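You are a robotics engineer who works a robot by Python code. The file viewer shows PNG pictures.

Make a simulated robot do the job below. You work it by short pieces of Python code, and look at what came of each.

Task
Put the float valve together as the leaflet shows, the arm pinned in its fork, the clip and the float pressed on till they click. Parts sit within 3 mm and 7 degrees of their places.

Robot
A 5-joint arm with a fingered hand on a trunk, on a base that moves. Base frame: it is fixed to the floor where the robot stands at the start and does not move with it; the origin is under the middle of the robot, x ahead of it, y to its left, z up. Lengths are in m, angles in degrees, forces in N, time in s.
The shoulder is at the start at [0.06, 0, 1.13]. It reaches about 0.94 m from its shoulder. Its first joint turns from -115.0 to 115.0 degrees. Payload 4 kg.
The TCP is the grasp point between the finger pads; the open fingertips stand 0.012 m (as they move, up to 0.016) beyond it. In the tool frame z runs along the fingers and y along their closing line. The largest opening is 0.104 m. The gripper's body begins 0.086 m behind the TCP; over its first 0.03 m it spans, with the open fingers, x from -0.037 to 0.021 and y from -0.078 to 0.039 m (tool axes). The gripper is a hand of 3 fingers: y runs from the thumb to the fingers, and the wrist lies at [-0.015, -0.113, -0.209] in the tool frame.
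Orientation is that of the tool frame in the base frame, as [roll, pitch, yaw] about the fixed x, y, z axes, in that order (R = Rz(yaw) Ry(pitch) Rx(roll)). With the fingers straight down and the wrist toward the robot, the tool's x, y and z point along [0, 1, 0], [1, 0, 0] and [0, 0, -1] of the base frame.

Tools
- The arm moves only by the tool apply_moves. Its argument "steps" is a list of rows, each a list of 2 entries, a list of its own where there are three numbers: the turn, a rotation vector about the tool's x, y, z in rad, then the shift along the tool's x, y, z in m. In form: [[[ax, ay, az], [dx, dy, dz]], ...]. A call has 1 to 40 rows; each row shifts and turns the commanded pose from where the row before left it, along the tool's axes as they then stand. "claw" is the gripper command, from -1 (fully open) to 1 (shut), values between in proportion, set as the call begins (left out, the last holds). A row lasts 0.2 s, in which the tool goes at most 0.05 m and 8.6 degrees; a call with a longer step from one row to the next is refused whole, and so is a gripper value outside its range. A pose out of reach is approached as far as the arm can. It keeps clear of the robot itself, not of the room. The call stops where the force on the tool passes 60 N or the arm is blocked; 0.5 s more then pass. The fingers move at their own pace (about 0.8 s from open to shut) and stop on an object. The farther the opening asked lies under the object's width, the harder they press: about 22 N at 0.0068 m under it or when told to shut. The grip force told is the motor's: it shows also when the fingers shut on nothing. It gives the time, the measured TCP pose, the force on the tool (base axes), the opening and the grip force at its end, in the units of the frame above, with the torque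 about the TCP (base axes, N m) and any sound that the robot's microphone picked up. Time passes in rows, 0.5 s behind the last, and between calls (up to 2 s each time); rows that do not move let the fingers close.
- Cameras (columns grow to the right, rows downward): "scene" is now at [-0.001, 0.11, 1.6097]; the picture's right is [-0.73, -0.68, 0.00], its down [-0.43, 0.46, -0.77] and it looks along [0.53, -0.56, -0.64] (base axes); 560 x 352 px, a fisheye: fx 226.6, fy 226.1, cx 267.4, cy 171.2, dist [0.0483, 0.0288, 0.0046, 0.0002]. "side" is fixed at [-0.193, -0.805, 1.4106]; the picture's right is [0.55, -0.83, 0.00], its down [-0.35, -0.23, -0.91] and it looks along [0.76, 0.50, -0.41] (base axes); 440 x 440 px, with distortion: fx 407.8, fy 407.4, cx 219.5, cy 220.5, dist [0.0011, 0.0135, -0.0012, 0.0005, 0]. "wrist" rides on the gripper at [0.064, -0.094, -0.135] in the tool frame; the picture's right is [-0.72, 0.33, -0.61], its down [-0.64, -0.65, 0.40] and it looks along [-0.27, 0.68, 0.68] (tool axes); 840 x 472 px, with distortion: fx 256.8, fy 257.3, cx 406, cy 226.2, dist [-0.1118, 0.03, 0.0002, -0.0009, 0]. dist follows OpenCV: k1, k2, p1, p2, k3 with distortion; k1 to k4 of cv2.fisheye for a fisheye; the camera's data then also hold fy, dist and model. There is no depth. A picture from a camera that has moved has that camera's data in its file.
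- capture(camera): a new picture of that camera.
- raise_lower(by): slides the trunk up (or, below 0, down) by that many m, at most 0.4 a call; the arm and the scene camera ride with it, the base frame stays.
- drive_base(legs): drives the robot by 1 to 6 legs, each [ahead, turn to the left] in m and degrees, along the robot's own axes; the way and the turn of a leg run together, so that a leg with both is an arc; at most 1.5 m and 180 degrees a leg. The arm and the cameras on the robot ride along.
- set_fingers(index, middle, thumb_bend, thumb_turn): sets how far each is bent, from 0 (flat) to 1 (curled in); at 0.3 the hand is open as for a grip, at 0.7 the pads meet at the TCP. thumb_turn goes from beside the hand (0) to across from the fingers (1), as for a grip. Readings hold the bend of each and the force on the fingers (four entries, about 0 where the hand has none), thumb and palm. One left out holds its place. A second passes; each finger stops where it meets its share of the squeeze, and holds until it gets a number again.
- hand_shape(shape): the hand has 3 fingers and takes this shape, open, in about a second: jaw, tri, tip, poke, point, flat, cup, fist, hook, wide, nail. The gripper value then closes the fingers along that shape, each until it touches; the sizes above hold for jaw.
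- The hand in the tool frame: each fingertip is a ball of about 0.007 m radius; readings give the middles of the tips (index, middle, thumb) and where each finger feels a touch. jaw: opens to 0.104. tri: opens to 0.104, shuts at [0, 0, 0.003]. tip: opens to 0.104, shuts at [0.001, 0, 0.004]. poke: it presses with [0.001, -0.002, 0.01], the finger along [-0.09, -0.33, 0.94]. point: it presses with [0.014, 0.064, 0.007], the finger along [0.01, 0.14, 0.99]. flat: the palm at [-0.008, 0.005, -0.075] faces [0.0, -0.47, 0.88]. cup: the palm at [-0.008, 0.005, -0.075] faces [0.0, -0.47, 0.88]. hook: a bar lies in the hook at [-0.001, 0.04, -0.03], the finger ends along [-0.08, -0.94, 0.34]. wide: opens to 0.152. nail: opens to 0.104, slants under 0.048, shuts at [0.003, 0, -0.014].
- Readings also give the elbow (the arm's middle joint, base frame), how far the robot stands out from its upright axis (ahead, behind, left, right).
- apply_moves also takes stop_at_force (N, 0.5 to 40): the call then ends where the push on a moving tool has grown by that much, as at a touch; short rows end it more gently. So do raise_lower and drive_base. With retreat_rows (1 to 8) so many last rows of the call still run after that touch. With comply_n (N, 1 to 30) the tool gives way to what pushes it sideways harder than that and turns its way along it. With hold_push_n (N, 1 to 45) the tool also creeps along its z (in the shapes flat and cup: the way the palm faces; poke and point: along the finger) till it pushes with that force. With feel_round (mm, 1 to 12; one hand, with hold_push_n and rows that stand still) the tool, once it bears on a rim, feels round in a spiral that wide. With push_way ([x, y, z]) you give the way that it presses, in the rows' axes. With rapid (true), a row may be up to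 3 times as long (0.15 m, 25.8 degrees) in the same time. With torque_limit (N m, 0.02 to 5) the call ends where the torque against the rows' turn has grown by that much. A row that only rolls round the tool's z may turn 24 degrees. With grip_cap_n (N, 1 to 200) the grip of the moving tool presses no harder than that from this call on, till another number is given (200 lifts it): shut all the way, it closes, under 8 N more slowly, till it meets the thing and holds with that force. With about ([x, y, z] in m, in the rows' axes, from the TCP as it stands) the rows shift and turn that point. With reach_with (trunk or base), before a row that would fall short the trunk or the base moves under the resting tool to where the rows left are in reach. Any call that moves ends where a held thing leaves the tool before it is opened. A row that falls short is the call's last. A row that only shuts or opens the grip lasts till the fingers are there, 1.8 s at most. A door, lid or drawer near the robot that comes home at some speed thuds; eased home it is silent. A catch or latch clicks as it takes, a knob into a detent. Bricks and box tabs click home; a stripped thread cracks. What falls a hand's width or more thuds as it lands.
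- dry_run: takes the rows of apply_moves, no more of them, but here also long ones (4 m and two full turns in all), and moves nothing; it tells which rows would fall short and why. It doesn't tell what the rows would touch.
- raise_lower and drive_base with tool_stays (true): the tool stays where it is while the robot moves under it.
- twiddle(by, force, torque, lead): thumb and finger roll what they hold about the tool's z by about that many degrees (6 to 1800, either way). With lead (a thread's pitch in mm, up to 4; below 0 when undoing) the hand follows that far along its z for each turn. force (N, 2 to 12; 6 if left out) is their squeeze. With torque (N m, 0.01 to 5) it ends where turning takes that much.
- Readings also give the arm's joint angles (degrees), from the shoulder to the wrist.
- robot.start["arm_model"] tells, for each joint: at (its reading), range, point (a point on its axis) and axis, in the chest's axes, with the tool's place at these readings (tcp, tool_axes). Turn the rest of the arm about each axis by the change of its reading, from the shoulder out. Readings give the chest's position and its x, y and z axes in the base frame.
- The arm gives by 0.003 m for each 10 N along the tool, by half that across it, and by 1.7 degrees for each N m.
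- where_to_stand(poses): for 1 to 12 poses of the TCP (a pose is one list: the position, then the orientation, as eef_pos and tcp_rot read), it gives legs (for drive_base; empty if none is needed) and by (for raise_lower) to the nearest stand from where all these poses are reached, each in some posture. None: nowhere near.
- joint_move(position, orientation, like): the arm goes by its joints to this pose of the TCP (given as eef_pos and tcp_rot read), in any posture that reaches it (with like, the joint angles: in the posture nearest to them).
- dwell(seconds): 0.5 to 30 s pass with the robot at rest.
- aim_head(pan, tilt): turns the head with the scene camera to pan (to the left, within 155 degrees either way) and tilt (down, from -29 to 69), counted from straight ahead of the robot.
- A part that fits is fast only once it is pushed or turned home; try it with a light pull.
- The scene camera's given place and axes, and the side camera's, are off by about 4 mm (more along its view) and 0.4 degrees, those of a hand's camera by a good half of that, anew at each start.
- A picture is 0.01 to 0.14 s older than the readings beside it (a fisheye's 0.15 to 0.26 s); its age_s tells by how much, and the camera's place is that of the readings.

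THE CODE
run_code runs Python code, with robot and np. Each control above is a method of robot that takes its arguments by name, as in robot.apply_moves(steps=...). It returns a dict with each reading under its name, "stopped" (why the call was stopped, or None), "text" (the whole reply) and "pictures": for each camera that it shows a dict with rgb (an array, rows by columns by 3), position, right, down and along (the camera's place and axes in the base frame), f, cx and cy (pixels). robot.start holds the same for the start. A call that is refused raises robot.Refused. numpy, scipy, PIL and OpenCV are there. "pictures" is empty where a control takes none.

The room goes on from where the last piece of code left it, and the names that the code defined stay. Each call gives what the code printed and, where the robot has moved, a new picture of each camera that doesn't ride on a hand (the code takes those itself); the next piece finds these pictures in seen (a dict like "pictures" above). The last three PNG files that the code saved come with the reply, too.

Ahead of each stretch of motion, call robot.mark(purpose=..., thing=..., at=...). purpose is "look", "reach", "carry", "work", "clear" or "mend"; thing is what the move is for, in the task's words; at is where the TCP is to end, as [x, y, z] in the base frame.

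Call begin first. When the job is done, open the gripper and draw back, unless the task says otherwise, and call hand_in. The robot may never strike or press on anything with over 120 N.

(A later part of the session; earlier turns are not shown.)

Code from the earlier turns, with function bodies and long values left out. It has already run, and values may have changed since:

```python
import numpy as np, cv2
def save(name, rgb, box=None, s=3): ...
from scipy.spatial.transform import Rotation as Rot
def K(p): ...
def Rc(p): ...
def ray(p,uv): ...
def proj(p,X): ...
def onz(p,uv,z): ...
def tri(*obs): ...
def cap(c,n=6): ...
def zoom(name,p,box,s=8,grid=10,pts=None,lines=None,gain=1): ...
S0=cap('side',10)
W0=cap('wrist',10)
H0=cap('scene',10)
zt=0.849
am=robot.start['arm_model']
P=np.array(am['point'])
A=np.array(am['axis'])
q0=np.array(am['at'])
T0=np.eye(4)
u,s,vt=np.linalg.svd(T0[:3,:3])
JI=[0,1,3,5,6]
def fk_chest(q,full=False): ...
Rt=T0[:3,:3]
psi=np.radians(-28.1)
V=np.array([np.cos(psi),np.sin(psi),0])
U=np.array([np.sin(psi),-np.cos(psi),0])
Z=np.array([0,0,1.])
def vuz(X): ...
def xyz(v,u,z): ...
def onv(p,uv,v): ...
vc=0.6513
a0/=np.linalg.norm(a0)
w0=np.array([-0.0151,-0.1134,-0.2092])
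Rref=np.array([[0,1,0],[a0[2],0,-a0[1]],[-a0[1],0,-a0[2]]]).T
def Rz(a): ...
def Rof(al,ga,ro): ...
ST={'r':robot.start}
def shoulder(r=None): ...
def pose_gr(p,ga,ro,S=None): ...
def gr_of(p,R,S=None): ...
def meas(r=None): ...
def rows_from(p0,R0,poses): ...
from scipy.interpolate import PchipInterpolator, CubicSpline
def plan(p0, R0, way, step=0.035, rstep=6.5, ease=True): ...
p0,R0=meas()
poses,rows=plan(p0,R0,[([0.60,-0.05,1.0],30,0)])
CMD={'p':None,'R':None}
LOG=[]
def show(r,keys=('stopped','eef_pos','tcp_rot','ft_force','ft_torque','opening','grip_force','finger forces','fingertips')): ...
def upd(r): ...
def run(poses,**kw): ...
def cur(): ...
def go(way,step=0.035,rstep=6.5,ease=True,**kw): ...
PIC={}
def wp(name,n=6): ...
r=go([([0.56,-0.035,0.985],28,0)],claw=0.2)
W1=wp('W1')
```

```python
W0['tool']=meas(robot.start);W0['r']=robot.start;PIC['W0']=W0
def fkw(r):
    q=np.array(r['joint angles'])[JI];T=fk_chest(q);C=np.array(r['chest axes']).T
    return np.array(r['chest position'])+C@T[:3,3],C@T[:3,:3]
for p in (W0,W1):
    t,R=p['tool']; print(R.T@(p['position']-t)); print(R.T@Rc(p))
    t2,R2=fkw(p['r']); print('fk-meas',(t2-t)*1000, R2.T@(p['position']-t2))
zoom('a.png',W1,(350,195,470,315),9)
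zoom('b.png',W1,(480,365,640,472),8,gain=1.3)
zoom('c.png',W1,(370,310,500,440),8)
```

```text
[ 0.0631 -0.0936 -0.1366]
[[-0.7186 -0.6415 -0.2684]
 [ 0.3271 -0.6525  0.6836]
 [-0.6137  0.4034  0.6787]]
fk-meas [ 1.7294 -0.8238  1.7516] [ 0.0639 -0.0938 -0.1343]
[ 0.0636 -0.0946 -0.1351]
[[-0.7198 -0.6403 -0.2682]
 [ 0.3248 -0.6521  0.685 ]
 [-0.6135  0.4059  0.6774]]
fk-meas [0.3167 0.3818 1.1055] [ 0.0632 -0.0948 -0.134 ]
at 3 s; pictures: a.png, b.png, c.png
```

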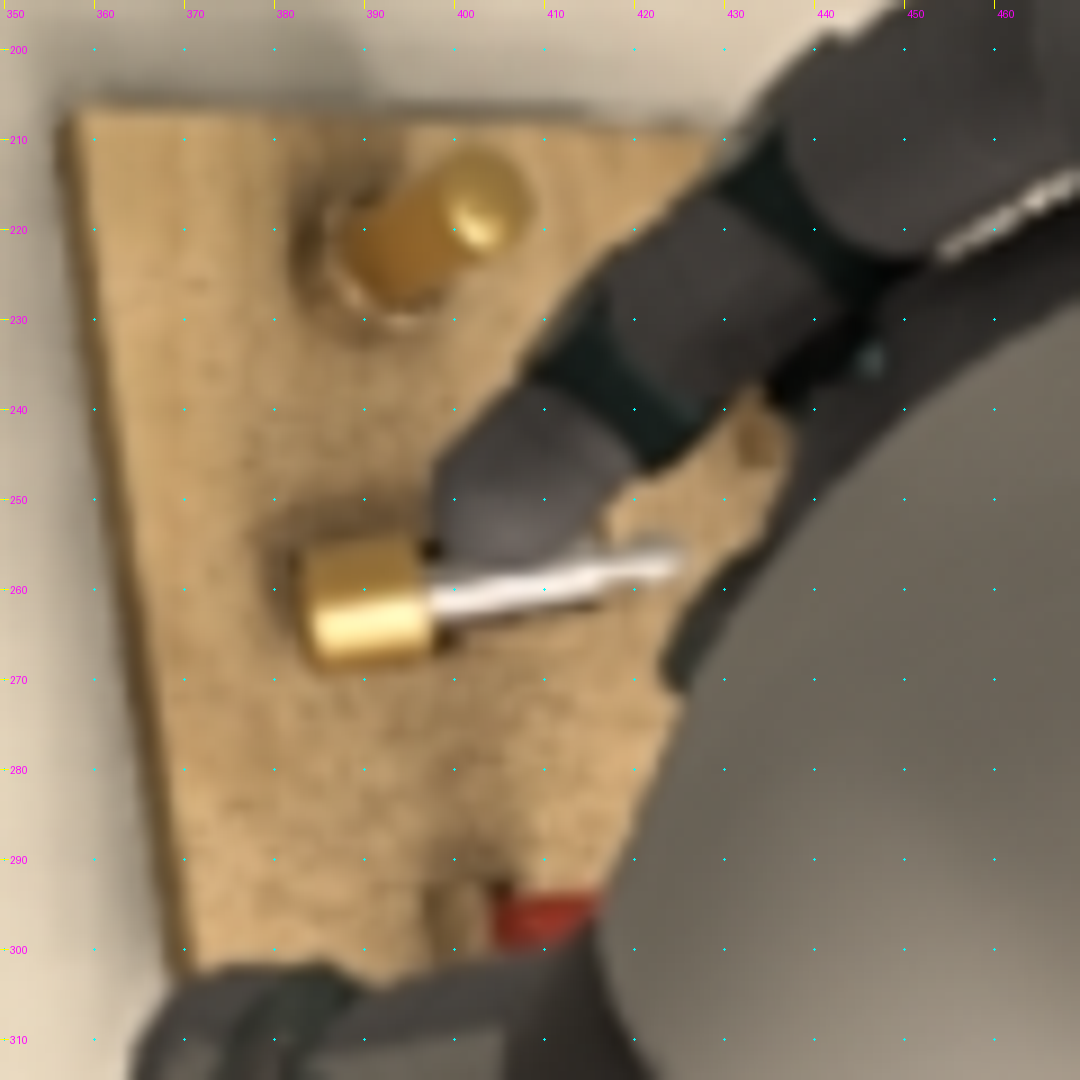

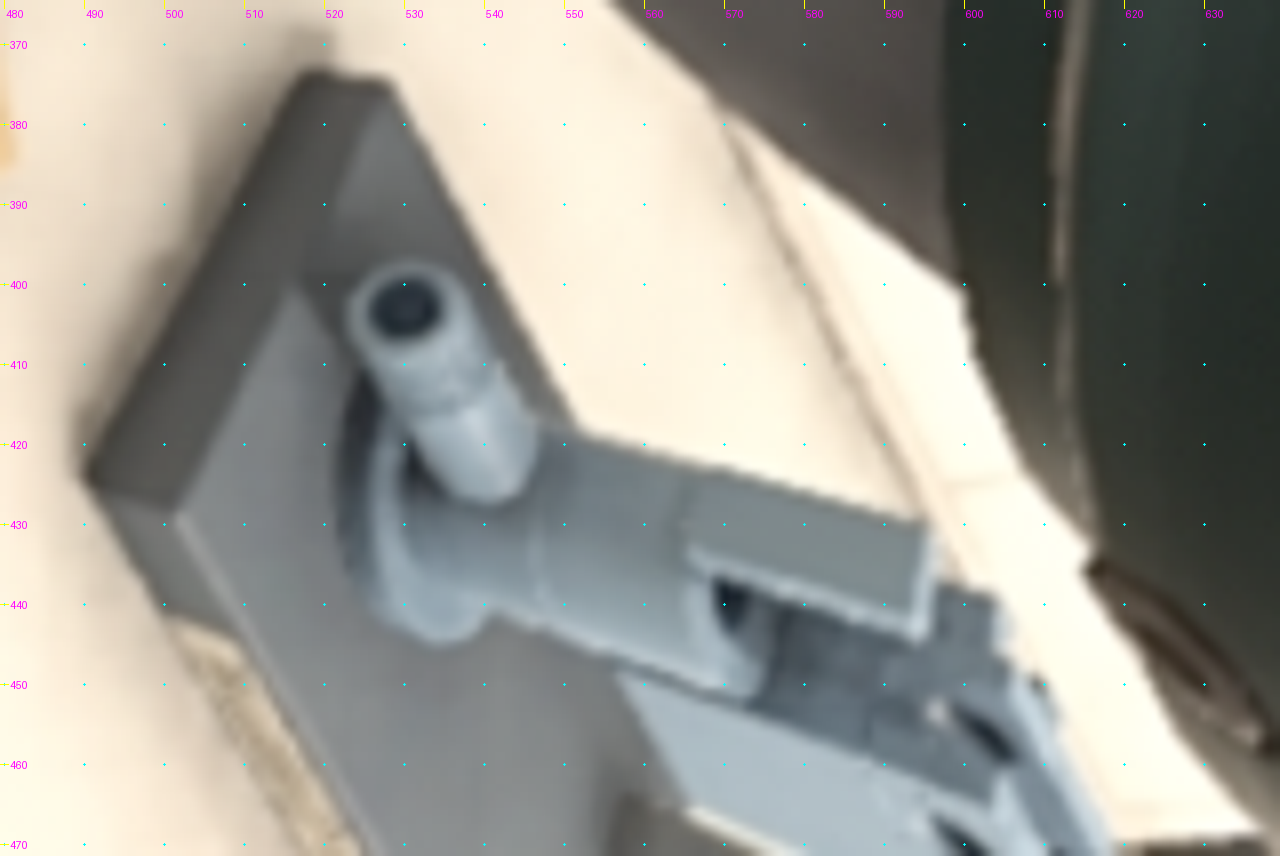

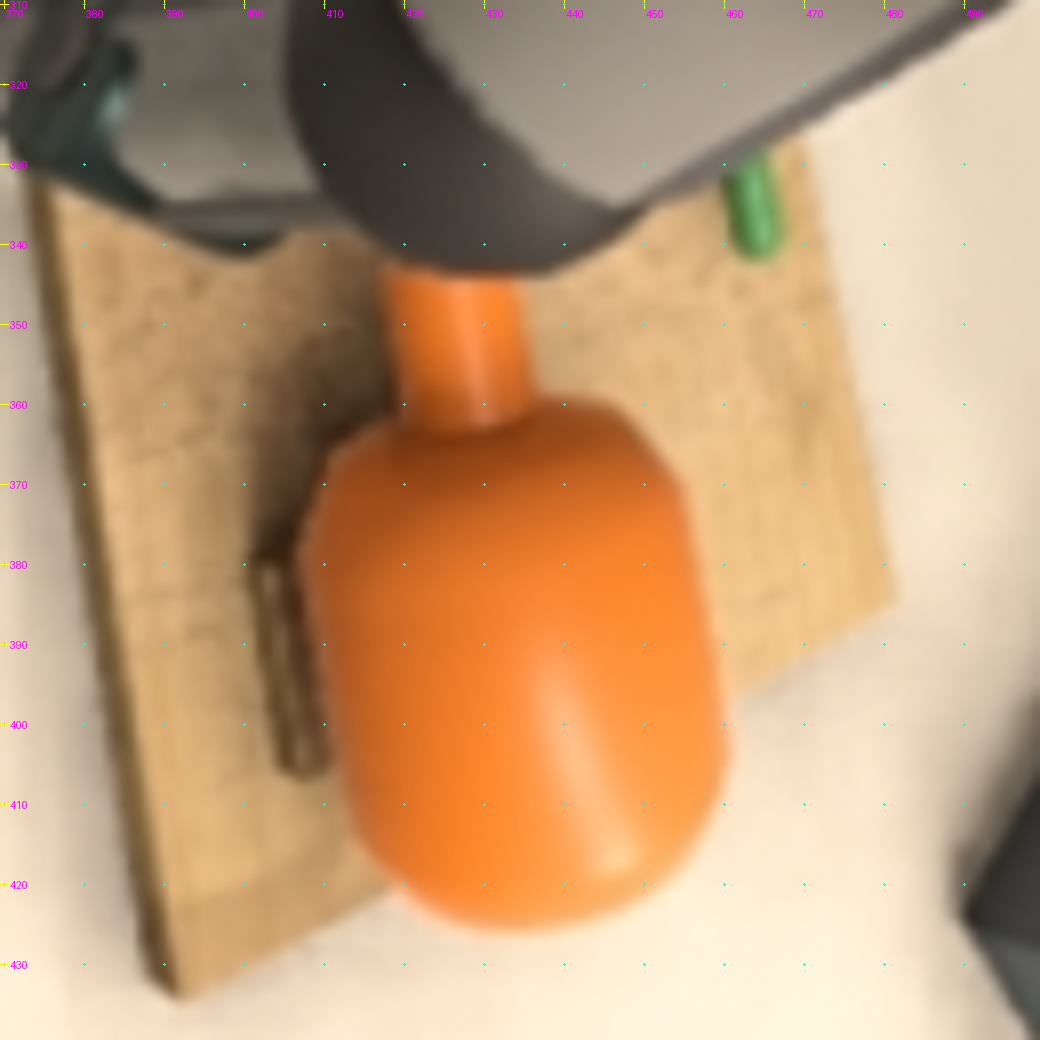

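```python
print('plunger top',*tri((W0,(597.5,69)),(W1,(402.8,217))))
print('plunger top',*tri((W0,(597.5,69)),(W1,(402.8,217)),(S0,(170.7,219.3))))
print('tray corner',*tri((W0,(554,57.5)),(W1,(358,206.3))))
print('tray corner',*tri((W0,(554,57.5)),(W1,(358,206.3)),(S0,(158.7,227))))
print('tray near left',*tri((W1,(392.5,434.3)),(S0,(151,270.3))))
print('tray near right',*tri((W1,(481.8,384.3)),(S0,(209.3,269.5))))
print('pin tip',*tri((W0,(606,110.7)),(W1,(425.3,256.7)),(S0,(178,227.7))))
print('pin head end',*tri((W0,(568,109)),(W1,(384,262.3)),(S0,(163.3,235))))
print('fix left top',*tri((W1,(501.5,429)),(S0,(214,278.3))))
print('fix left bot',*tri((W1,(490,424)),(S0,(214.5,285))))
X,e=tri((W1,(595.5,437)),(S0,(239.5,244.5)));print('stop top',vuz(X),e)
X,e=tri((W1,(599.5,469)),(S0,(244.3,256.5)));print('hole',vuz(X),e)
def circ(p,c,r):
    d=c-p['position'];D=np.linalg.norm(d);d/=D
    e1=np.cross(d,[0,0,1.]);e1/=np.linalg.norm(e1);e2=np.cross(d,e1)
    t=np.linspace(0,2*np.pi,40);rr=r*np.sqrt(1-(r/D)**2)
    return proj(p,c-d*r*r/D+rr*(np.outer(np.cos(t),e1)+np.outer(np.sin(t),e2)))
MT=np.array([0.0637,-0.0941,-0.135]); MR=Rot.from_matrix([p['tool'][1].T@Rc(p) for p in (W0,W1)]).mean().as_matrix()
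def toolcam(p):
    R=Rc(p)@MR.T; return p['position']-R@MT,R
def tips(p):
    t,R=toolcam(p); return [t+R@np.array(f) for f in p['r']['fingertips']]
zoom('a.png',W1,(350,220,450,345),8,lines=[circ(W1,c,0.007) for c in tips(W1)],gain=1.6)
zoom('b.png',W0,(325,190,465,400),5,lines=[circ(W0,c,0.007) for c in tips(W0)],gain=1.6)
```

```text
plunger top [ 0.6678 -0.0547  0.8982] [array([0.1, 0.1]), array([-0.1, -0.1])]
plunger top [ 0.6701 -0.0557  0.8976] [array([ 0.7, -0.1]), array([ 0.9, -0.9]), array([-0.4,  0.6])]
tray corner [ 0.6674 -0.0096  0.8591] [array([-0. , -0.1]), array([0.1, 0.1])]
tray corner [ 0.666  -0.0092  0.8617] [array([ 0.8, -0.7]), array([ 0.1, -0. ]), array([-0.2,  0.4])]
tray near left [ 0.46   -0.1634  0.8616] [array([ 0.3, -0.2]), array([-0.1,  0.1])]
tray near right [ 0.5486 -0.2842  0.8598] [array([ 0., -0.]), array([-0.,  0.])]
pin tip [ 0.6449 -0.1053  0.8937] [array([0.1, 0. ]), array([ 0.3, -0.3]), array([-0.1,  0.2])]
pin head end [ 0.619  -0.0689  0.8697] [array([ 0.7, -0.6]), array([0.2, 0.1]), array([-0.2,  0.4])]
fix left top [ 0.5049 -0.3282  0.8714] [array([ 0.2, -0.2]), array([-0.1,  0.1])]
fix left bot [ 0.5062 -0.3285  0.8513] [array([ 0.3, -0.2]), array([-0.2,  0.2])]
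stop top [0.6494 0.0854 0.9669] [array([ 0.9, -0.4]), array([-0.3,  0.4])]
hole [0.638  0.1252 0.9575] [array([ 1.1, -0.4]), array([-0.4,  0.5])]
at 3 s; pictures: a.png, b.png
```

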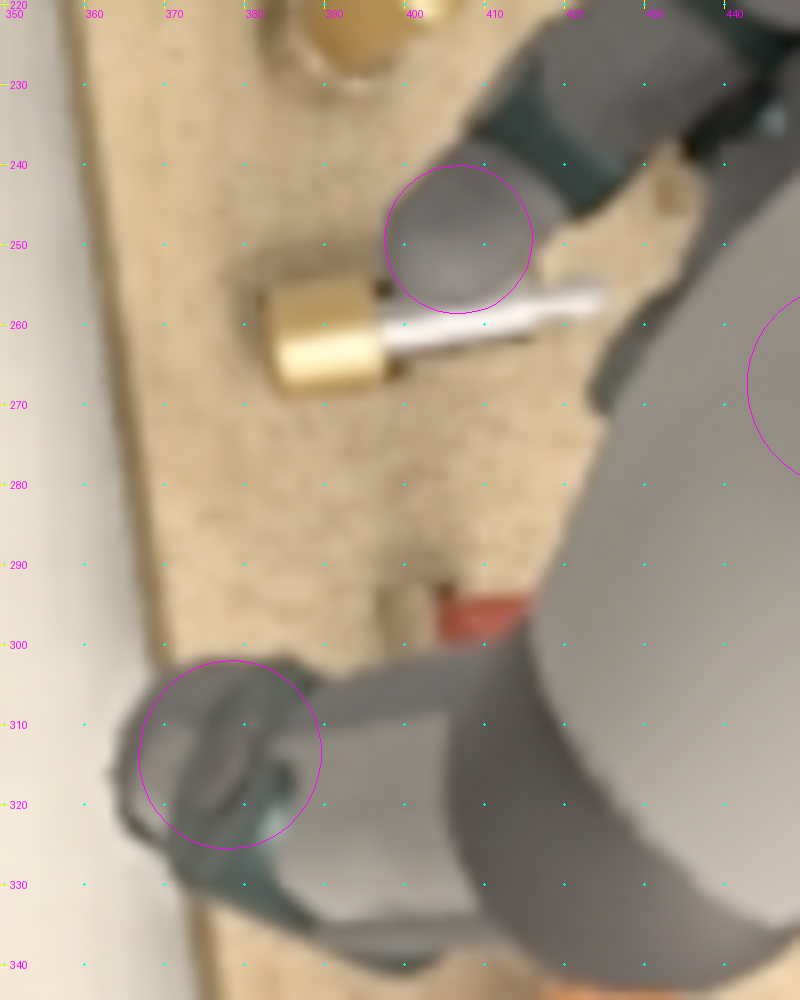

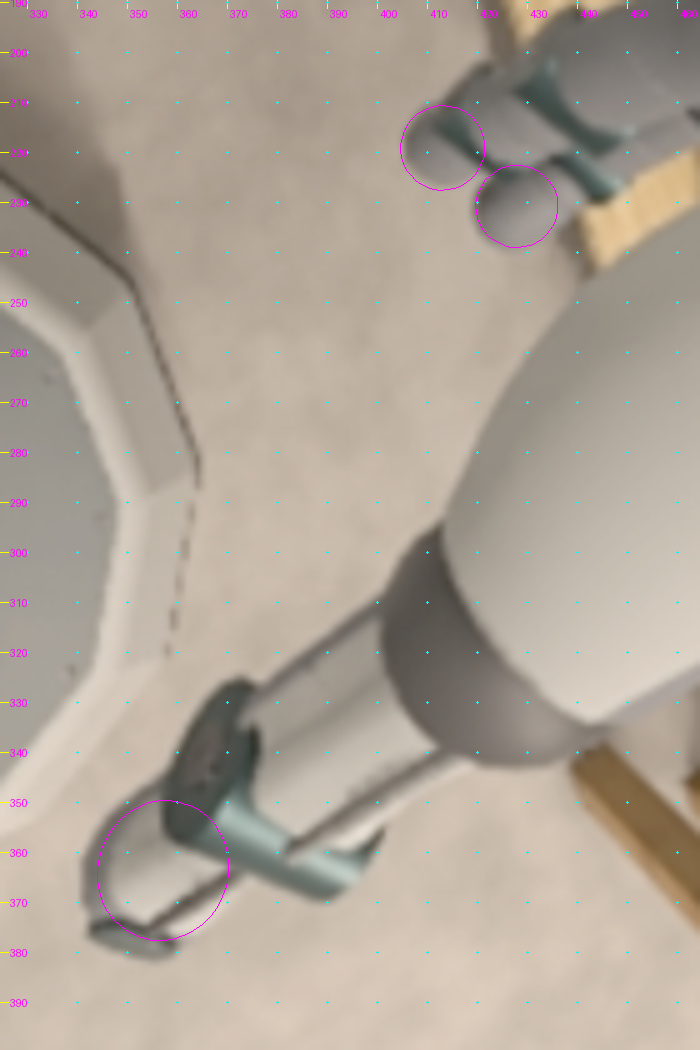

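```python
CMD['p']=None
def true_pose():
    p=robot.capture(camera='wrist')['pictures']['wrist']; return toolcam(p)
print(true_pose()[0], meas()[0])
CMD['p'],CMD['R']=true_pose()
r=go([([0.64,-0.05,0.965],35,0),([0.669,-0.055,0.928],37,0)],step=0.025)
W2=wp('W2'); print('cam tool',toolcam(W2)[0]); t,R=W2['tool']; print(R.T@(W2['position']-t))
save('a.png',W2['rgb'],None,1.6)
zoom('b.png',W2,(330,220,450,345),8,lines=[circ(W2,c,0.007) for c in tips(W2)],pts=[proj(W2,[0.669,-0.055,0.898])],gain=1.3)
```

```text
[ 0.5615 -0.036   0.9854] [ 0.5619 -0.036   0.9851]
err mm [0.8 0.3 2.2] deg [0.0003 0.0029 0.0192]
stopped: None | eef_pos: [0.6698, -0.0547, 0.9302] | tcp_rot: [-180.0, 0.0, 83.4] | ft_force: [0.3, 0.1, 0.6] | ft_torque: [0.03, 0.02, -0.01] | opening: 0.0423 | grip_force: 0.1 | finger forces: [0.0, 0.0, 0.1, 0.0, 0.0, 0.0] | fingertips: [[-0.0003, 0.0279, 0.0038], [-0.0087, -0.0035, -0.0468], [-0.0004, -0.028, 0.003]]
cam tool [ 0.6694 -0.0555  0.929 ]
[ 0.0628 -0.0941 -0.134 ]
at 5 s; pictures: scene, side, a.png, b.png
```

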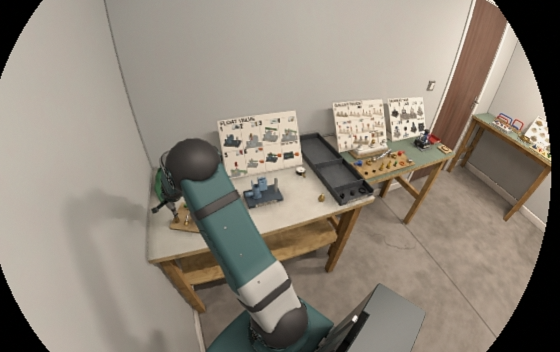

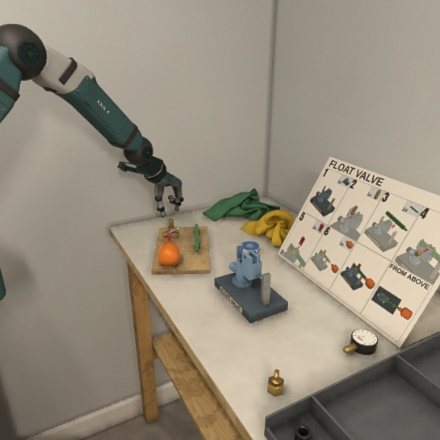

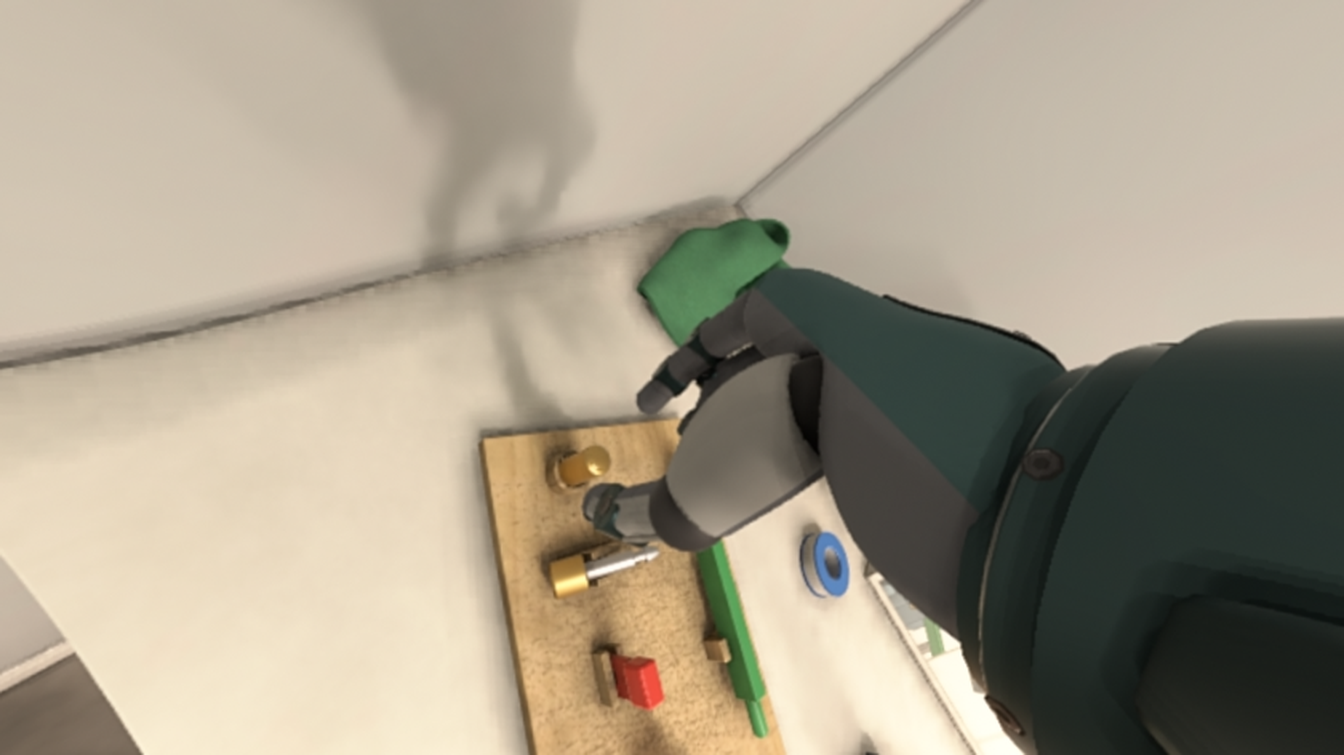

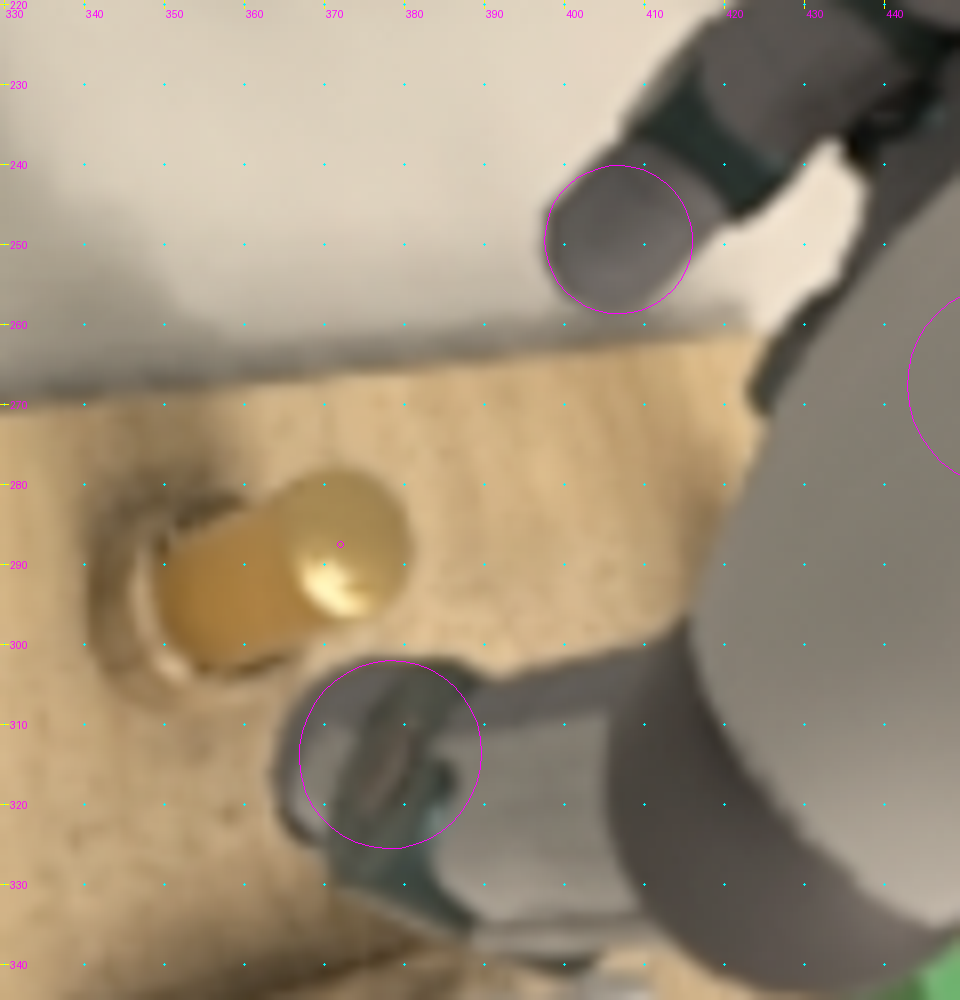

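```python
X,e=tri((W0,(597.5,69)),(W1,(402.8,217)),(W2,(372.9,287.4)));print(X,e)
print('dia',18.3/257*((X-W2['position'])@W2['along']))
print('tray corner',*tri((W0,(554,57.5)),(W1,(358,206.3)),(W2,(302,273.5))))
zoom('a.png',W2,(330,320,430,390),11,gain=1.2)
zoom('b.png',W2,(360,390,430,455),14,gain=1.2)
zoom('c.png',W2,(420,330,500,470),8,gain=1.2)
```

```text
[ 0.6694 -0.0554  0.8972] [array([0.1, 0.3]), array([ 0.3, -0.4]), array([-0.8,  0.3])]
dia 0.013856899367363448
tray corner [ 0.6672 -0.0096  0.8593] [array([ 0., -0.]), array([0.1, 0.2]), array([-0.1, -0.2])]
at 5 s; pictures: a.png, b.png, c.png
```

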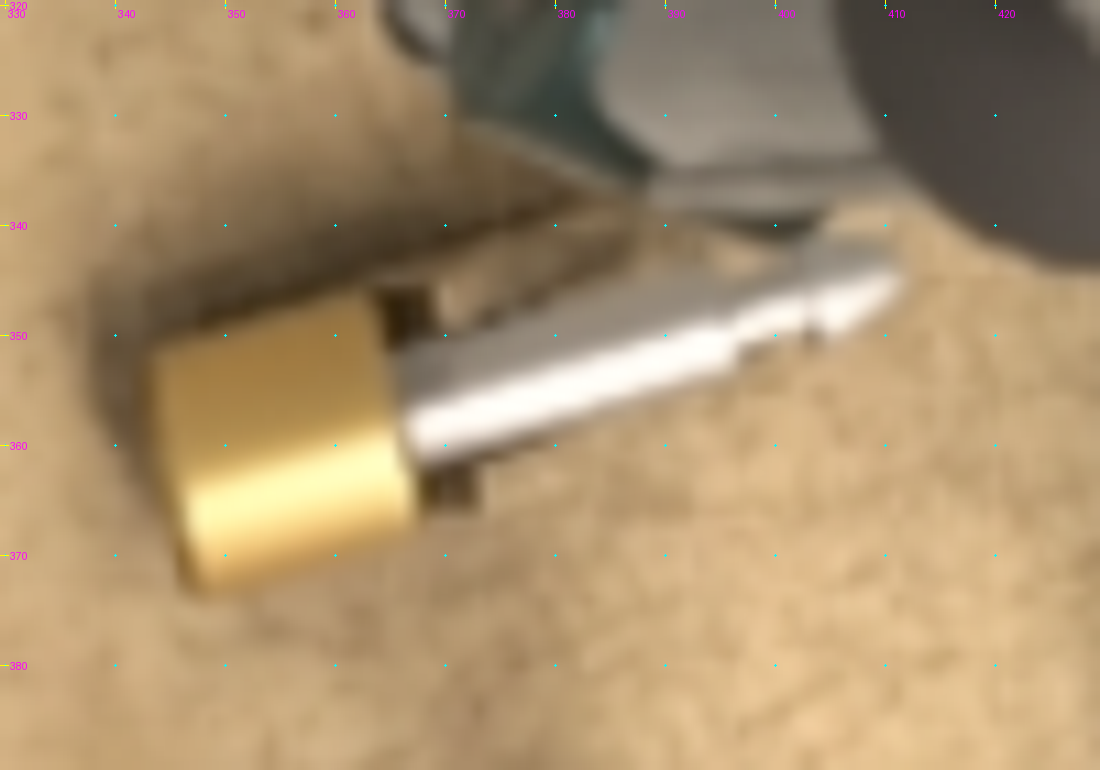

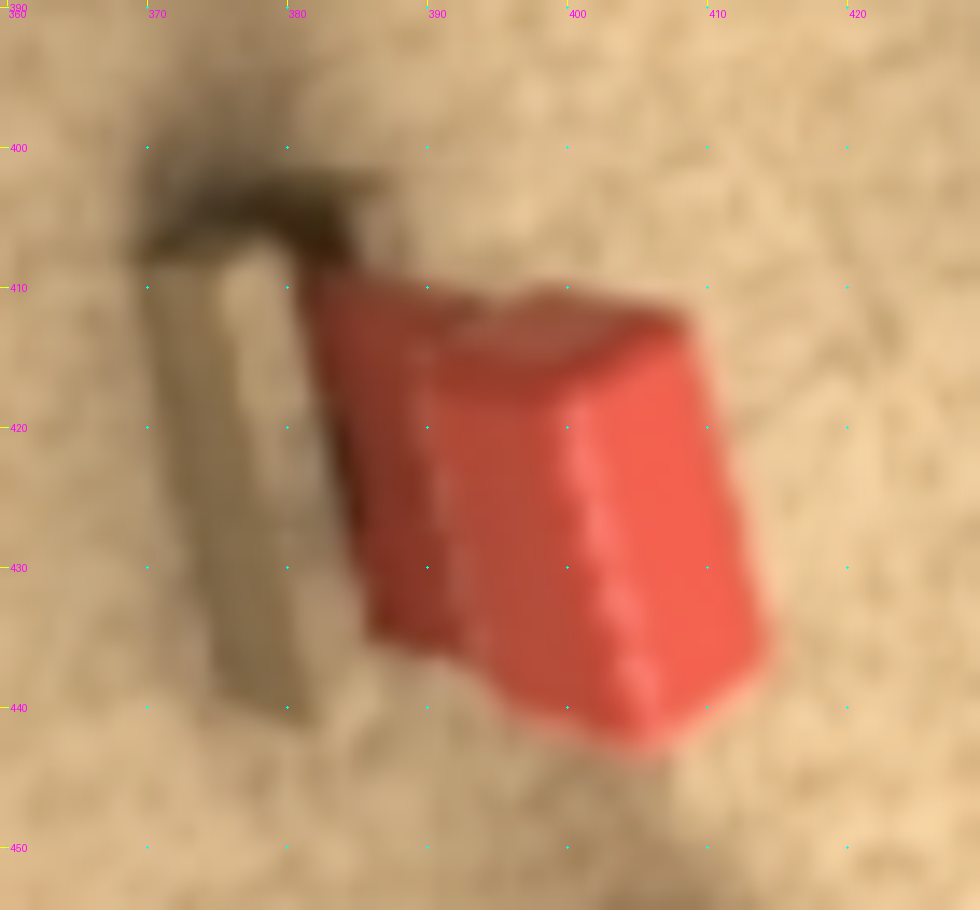

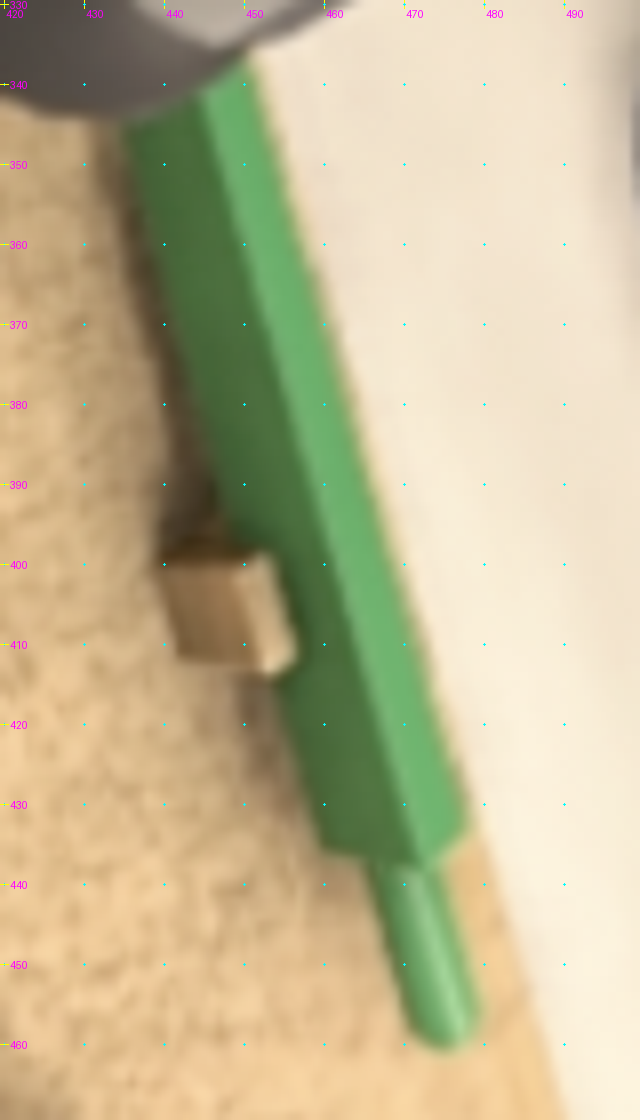

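```python
r=go([([0.669,-0.0548,0.8935],37,0)],step=0.014)
def grip(claw,n=1,**kw):
    r=upd(robot.apply_moves(steps=[[[0,0,0],[0,0,0]]]*n,claw=claw,**kw)); show(r); return r
r=grip(1,grip_cap_n=10)
W3=wp('W3'); print('cam tool',toolcam(W3)[0]); t,R=W3['tool']; print(R.T@(W3['position']-t))
zoom('b.png',W3,(330,220,450,345),8,lines=[circ(W3,c,0.007) for c in tips(W3)],pts=[proj(W3,X)],gain=1.3)
print(r['text'])
```

```text
err mm [-0.6  0.6 -0.5] deg [ 0.0003  0.0029 -0.0098]
stopped: None | eef_pos: [0.6684, -0.0542, 0.893] | tcp_rot: [-180.0, 0.0, 83.4] | ft_force: [0.0, 0.0, 0.9] | ft_torque: [-0.02, 0.02, 0.03] | opening: 0.0423 | grip_force: 0.2 | finger forces: [0.0, 0.0, 0.0, 0.0, 0.0, 0.0] | fingertips: [[-0.0003, 0.0279, 0.0038], [-0.0087, -0.0035, -0.0468], [-0.0004, -0.028, 0.003]]
stopped: None | eef_pos: [0.6686, -0.0543, 0.8935] | tcp_rot: [179.9, 0.0, 83.4] | ft_force: [0.6, 1.2, 0.5] | ft_torque: [0.0, -0.02, -0.04] | opening: 0.0144 | grip_force: 9.2 | finger forces: [6.4, 0.0, 0.1, 0.0, 5.9, 0.0] | fingertips: [[0.002, 0.0087, 0.0035], [-0.0091, -0.0042, -0.0514], [-0.0002, -0.0168, 0.0023]]
cam tool [ 0.6695 -0.0534  0.8938]
[ 0.0645 -0.0928 -0.1357]
time: 8.6
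eef_pos: [0.6686, -0.0543, 0.8935]
tcp_rot: [179.9, 0.0, 83.4]
ft_force: [0.6, 1.2, 0.5]
mean force: [0.38, 0.19, 0.12]
ft_torque: [0.0, -0.02, -0.04]
opening: 0.0144
grip_force: 9.2
shape: tip
bend: [0.69, 0.96, 0.62, 1.0]
finger forces: [6.4, 0.0, 0.1, 0.0, 5.9, 0.0]
fingertips: [[0.002, 0.0087, 0.0035], [-0.0091, -0.0042, -0.0514], [-0.0002, -0.0168, 0.0023]]
touch: [[0.0012, 0.0032, 0.0037], -, [-0.0004, -0.0108, 0.0011]]
joint angles: [6.5, 41.1, 0.0, 101.1, 0.0, 0.8, 0.1]
elbow: [0.3104, -0.0288, 1.3618]
joints allow a turn about the tool's z of: [0.0, 0.0]
trunk travel left (down, up): [-0.643, 0.347]
robot x, y, heading: [0.0002, -0.0003, -0.0]
stands out: [0.711, 0.286, 0.326, 0.326]
chest position: [0.0006, 0.0004, 1.1308]
chest axes: [[1.0, 0.0, -0.0001], [0.0, 1.0, -0.0001], [0.0001, 0.0001, 1.0]]
head pan, tilt: [-46.9, 39.5]
at 9 s; pictures: scene, side, b.png
```

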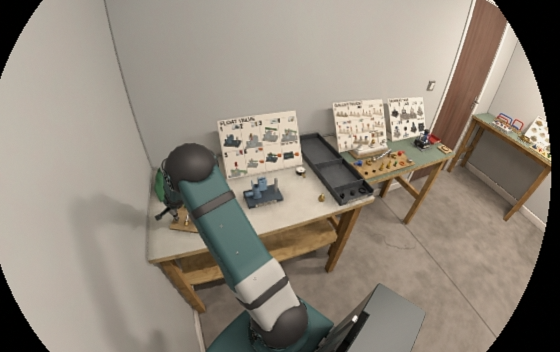

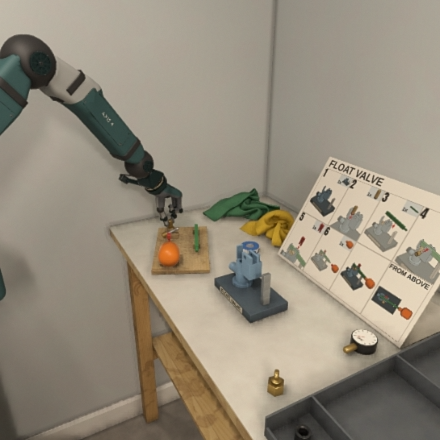

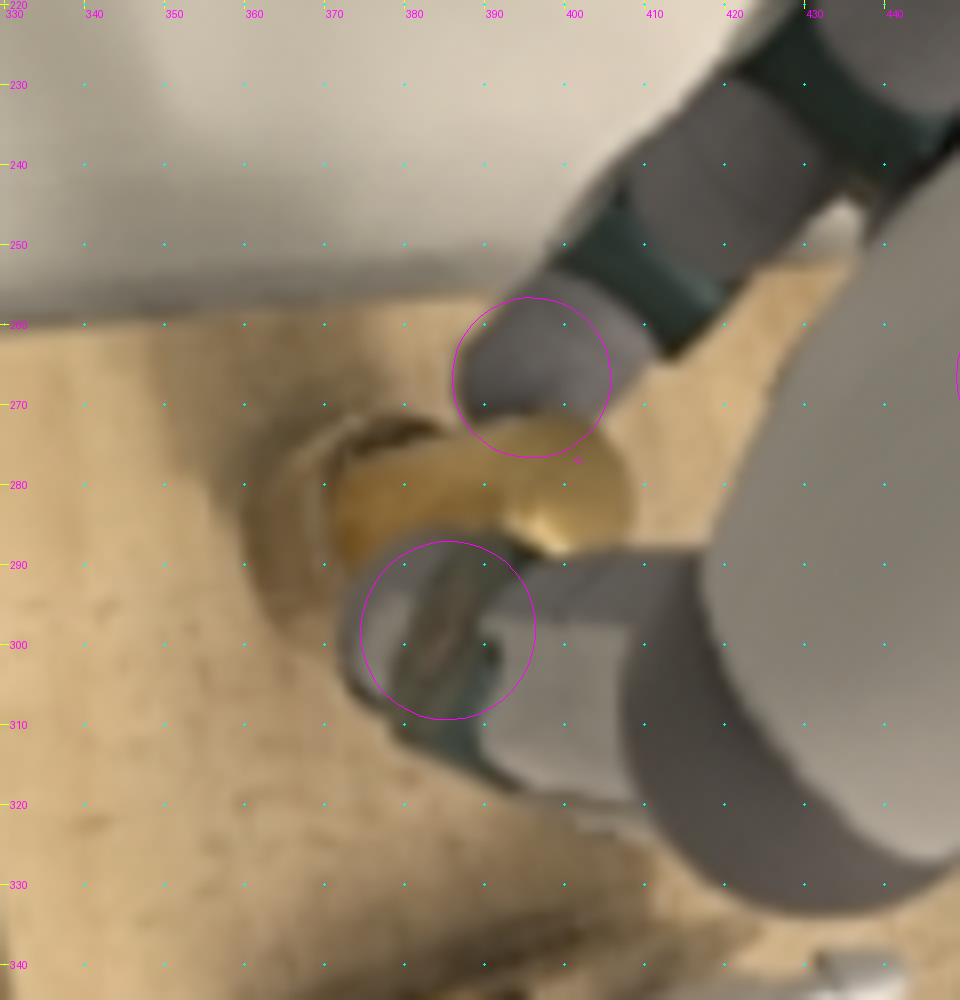

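```python
bore=xyz(0.650,0.099,0.93); print(bore)
robot.mark(purpose='carry',thing='plunger',at=[round(bore[0],3),round(bore[1],3),0.95])
r=go([([0.669,-0.0548,0.905],37,0),([0.668,-0.056,0.93],37,0),([0.645,-0.15,0.995],37,0),([0.595,-0.30,1.015],37,0)],step=0.03)
W4=wp('W4'); t,R=W4['tool']; print(R.T@(W4['position']-t))
save('a.png',W4['rgb'],None,1.6)
zoom('b.png',W4,(350,240,430,320),12,lines=[circ(W4,c,0.007) for c in tips(W4)],gain=1.2)
zoom('c.png',W4,(340,320,520,472),6,gain=1.3)
```

```text
[ 0.5268 -0.3935  0.93  ]
err mm [-0.3  1.3  1.9] deg [-0.0661 -0.3064 -0.0474]
stopped: None | eef_pos: [0.5947, -0.2987, 1.0169] | tcp_rot: [179.7, -0.1, 59.2] | ft_force: [0.0, -0.1, 0.7] | ft_torque: [0.01, 0.04, 0.0] | opening: 0.0116 | grip_force: 10.0 | finger forces: [7.7, 0.0, 0.1, 0.0, 7.6, 0.0] | fingertips: [[0.0013, 0.0086, 0.0041], [-0.0095, -0.002, -0.0584], [-0.0002, -0.0168, 0.0023]]
[ 0.063  -0.0938 -0.1355]
at 12 s; pictures: scene, side, a.png, b.png, c.png
```

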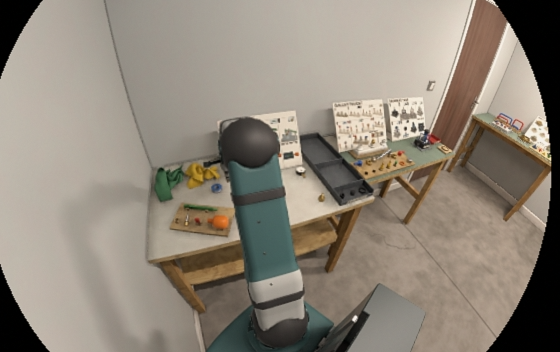

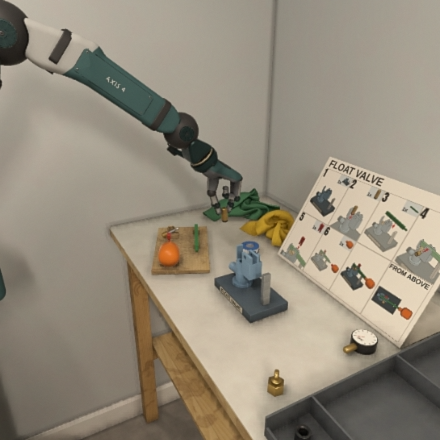

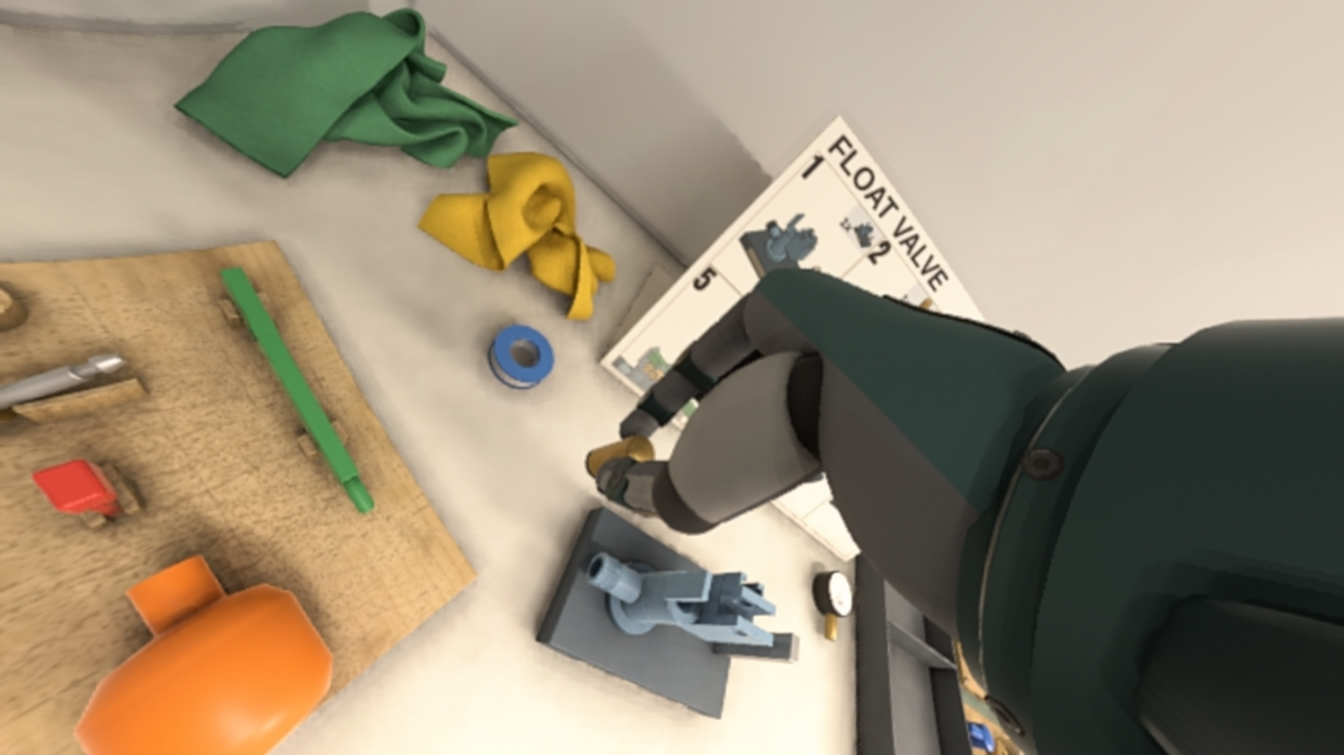

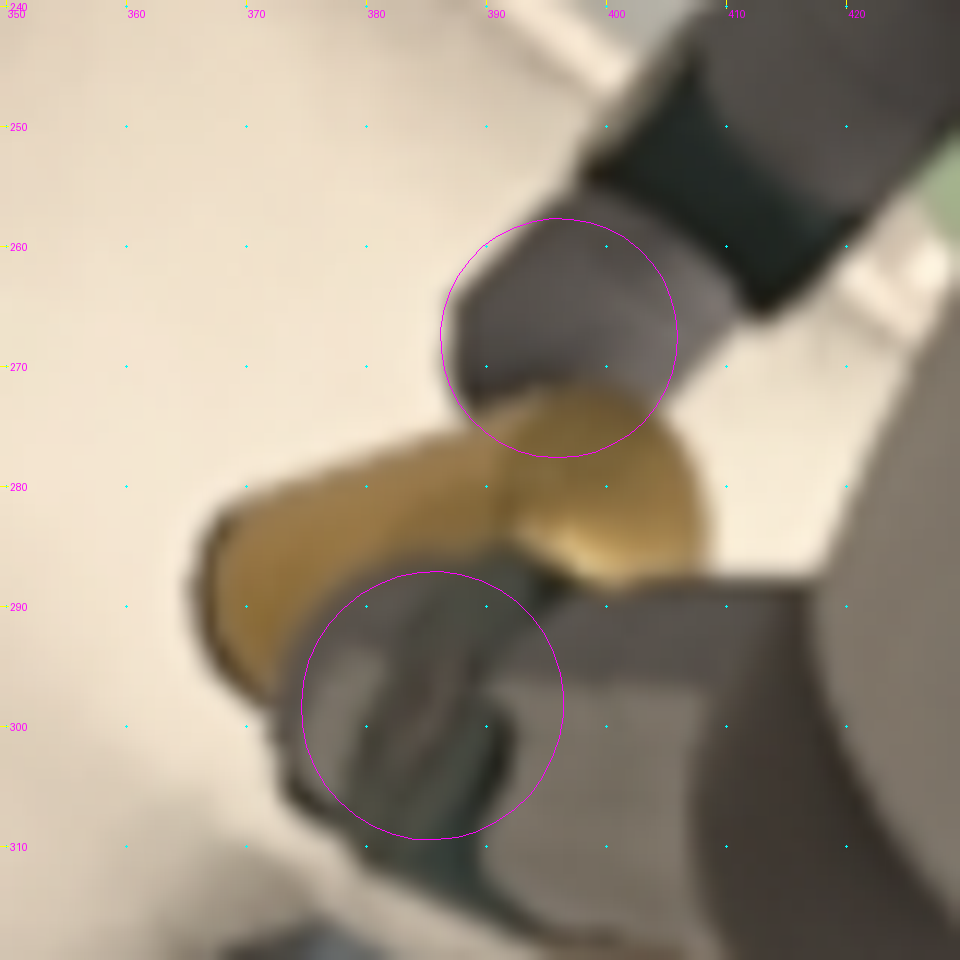

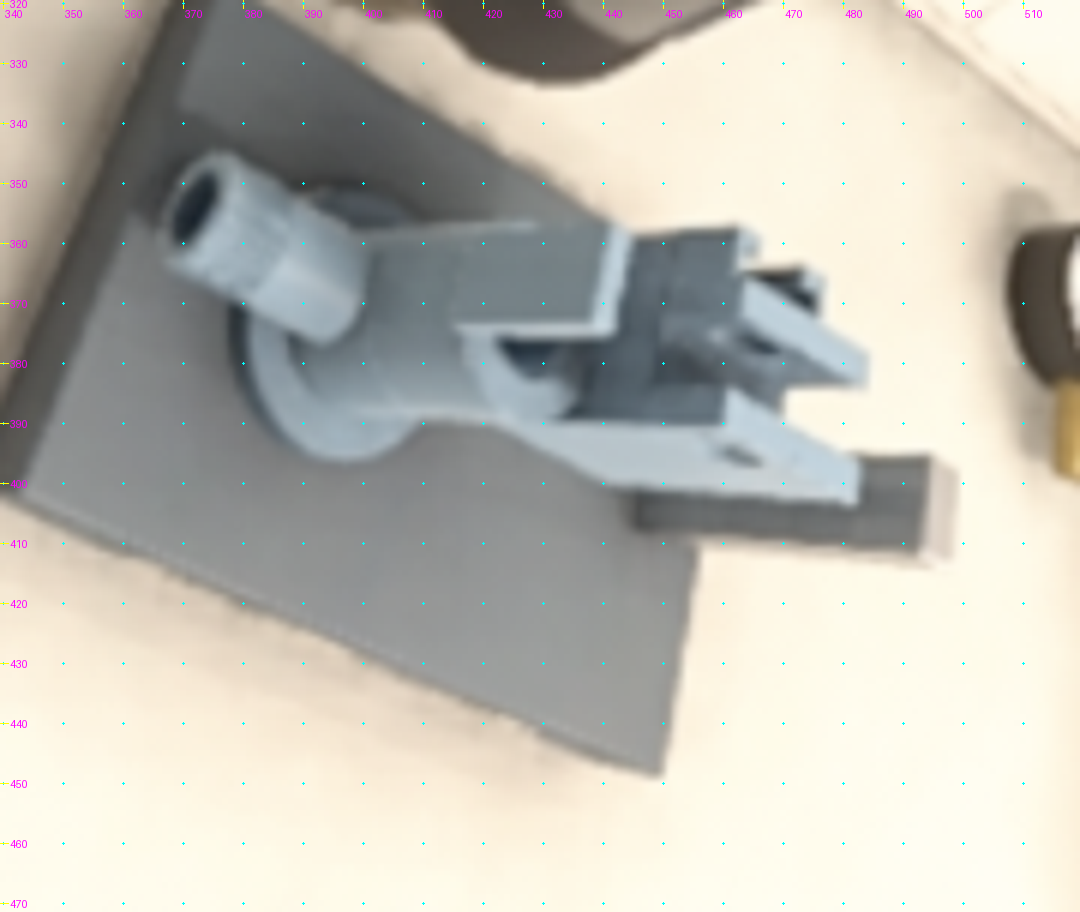

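```python
S4=cap('side',10)
zoom('a.png',W4,(405,345,505,420),13,grid=5,gain=1.3)
zoom('b.png',W1,(555,415,630,472),16,grid=5,gain=1.3)
zoom('c.png',S4,(200,175,260,235),14,grid=5,lines=[circ(S4,c,0.007) for c in tips(W4)],gain=1.3)
```

```text
at 12 s; pictures: a.png, b.png, c.png
```

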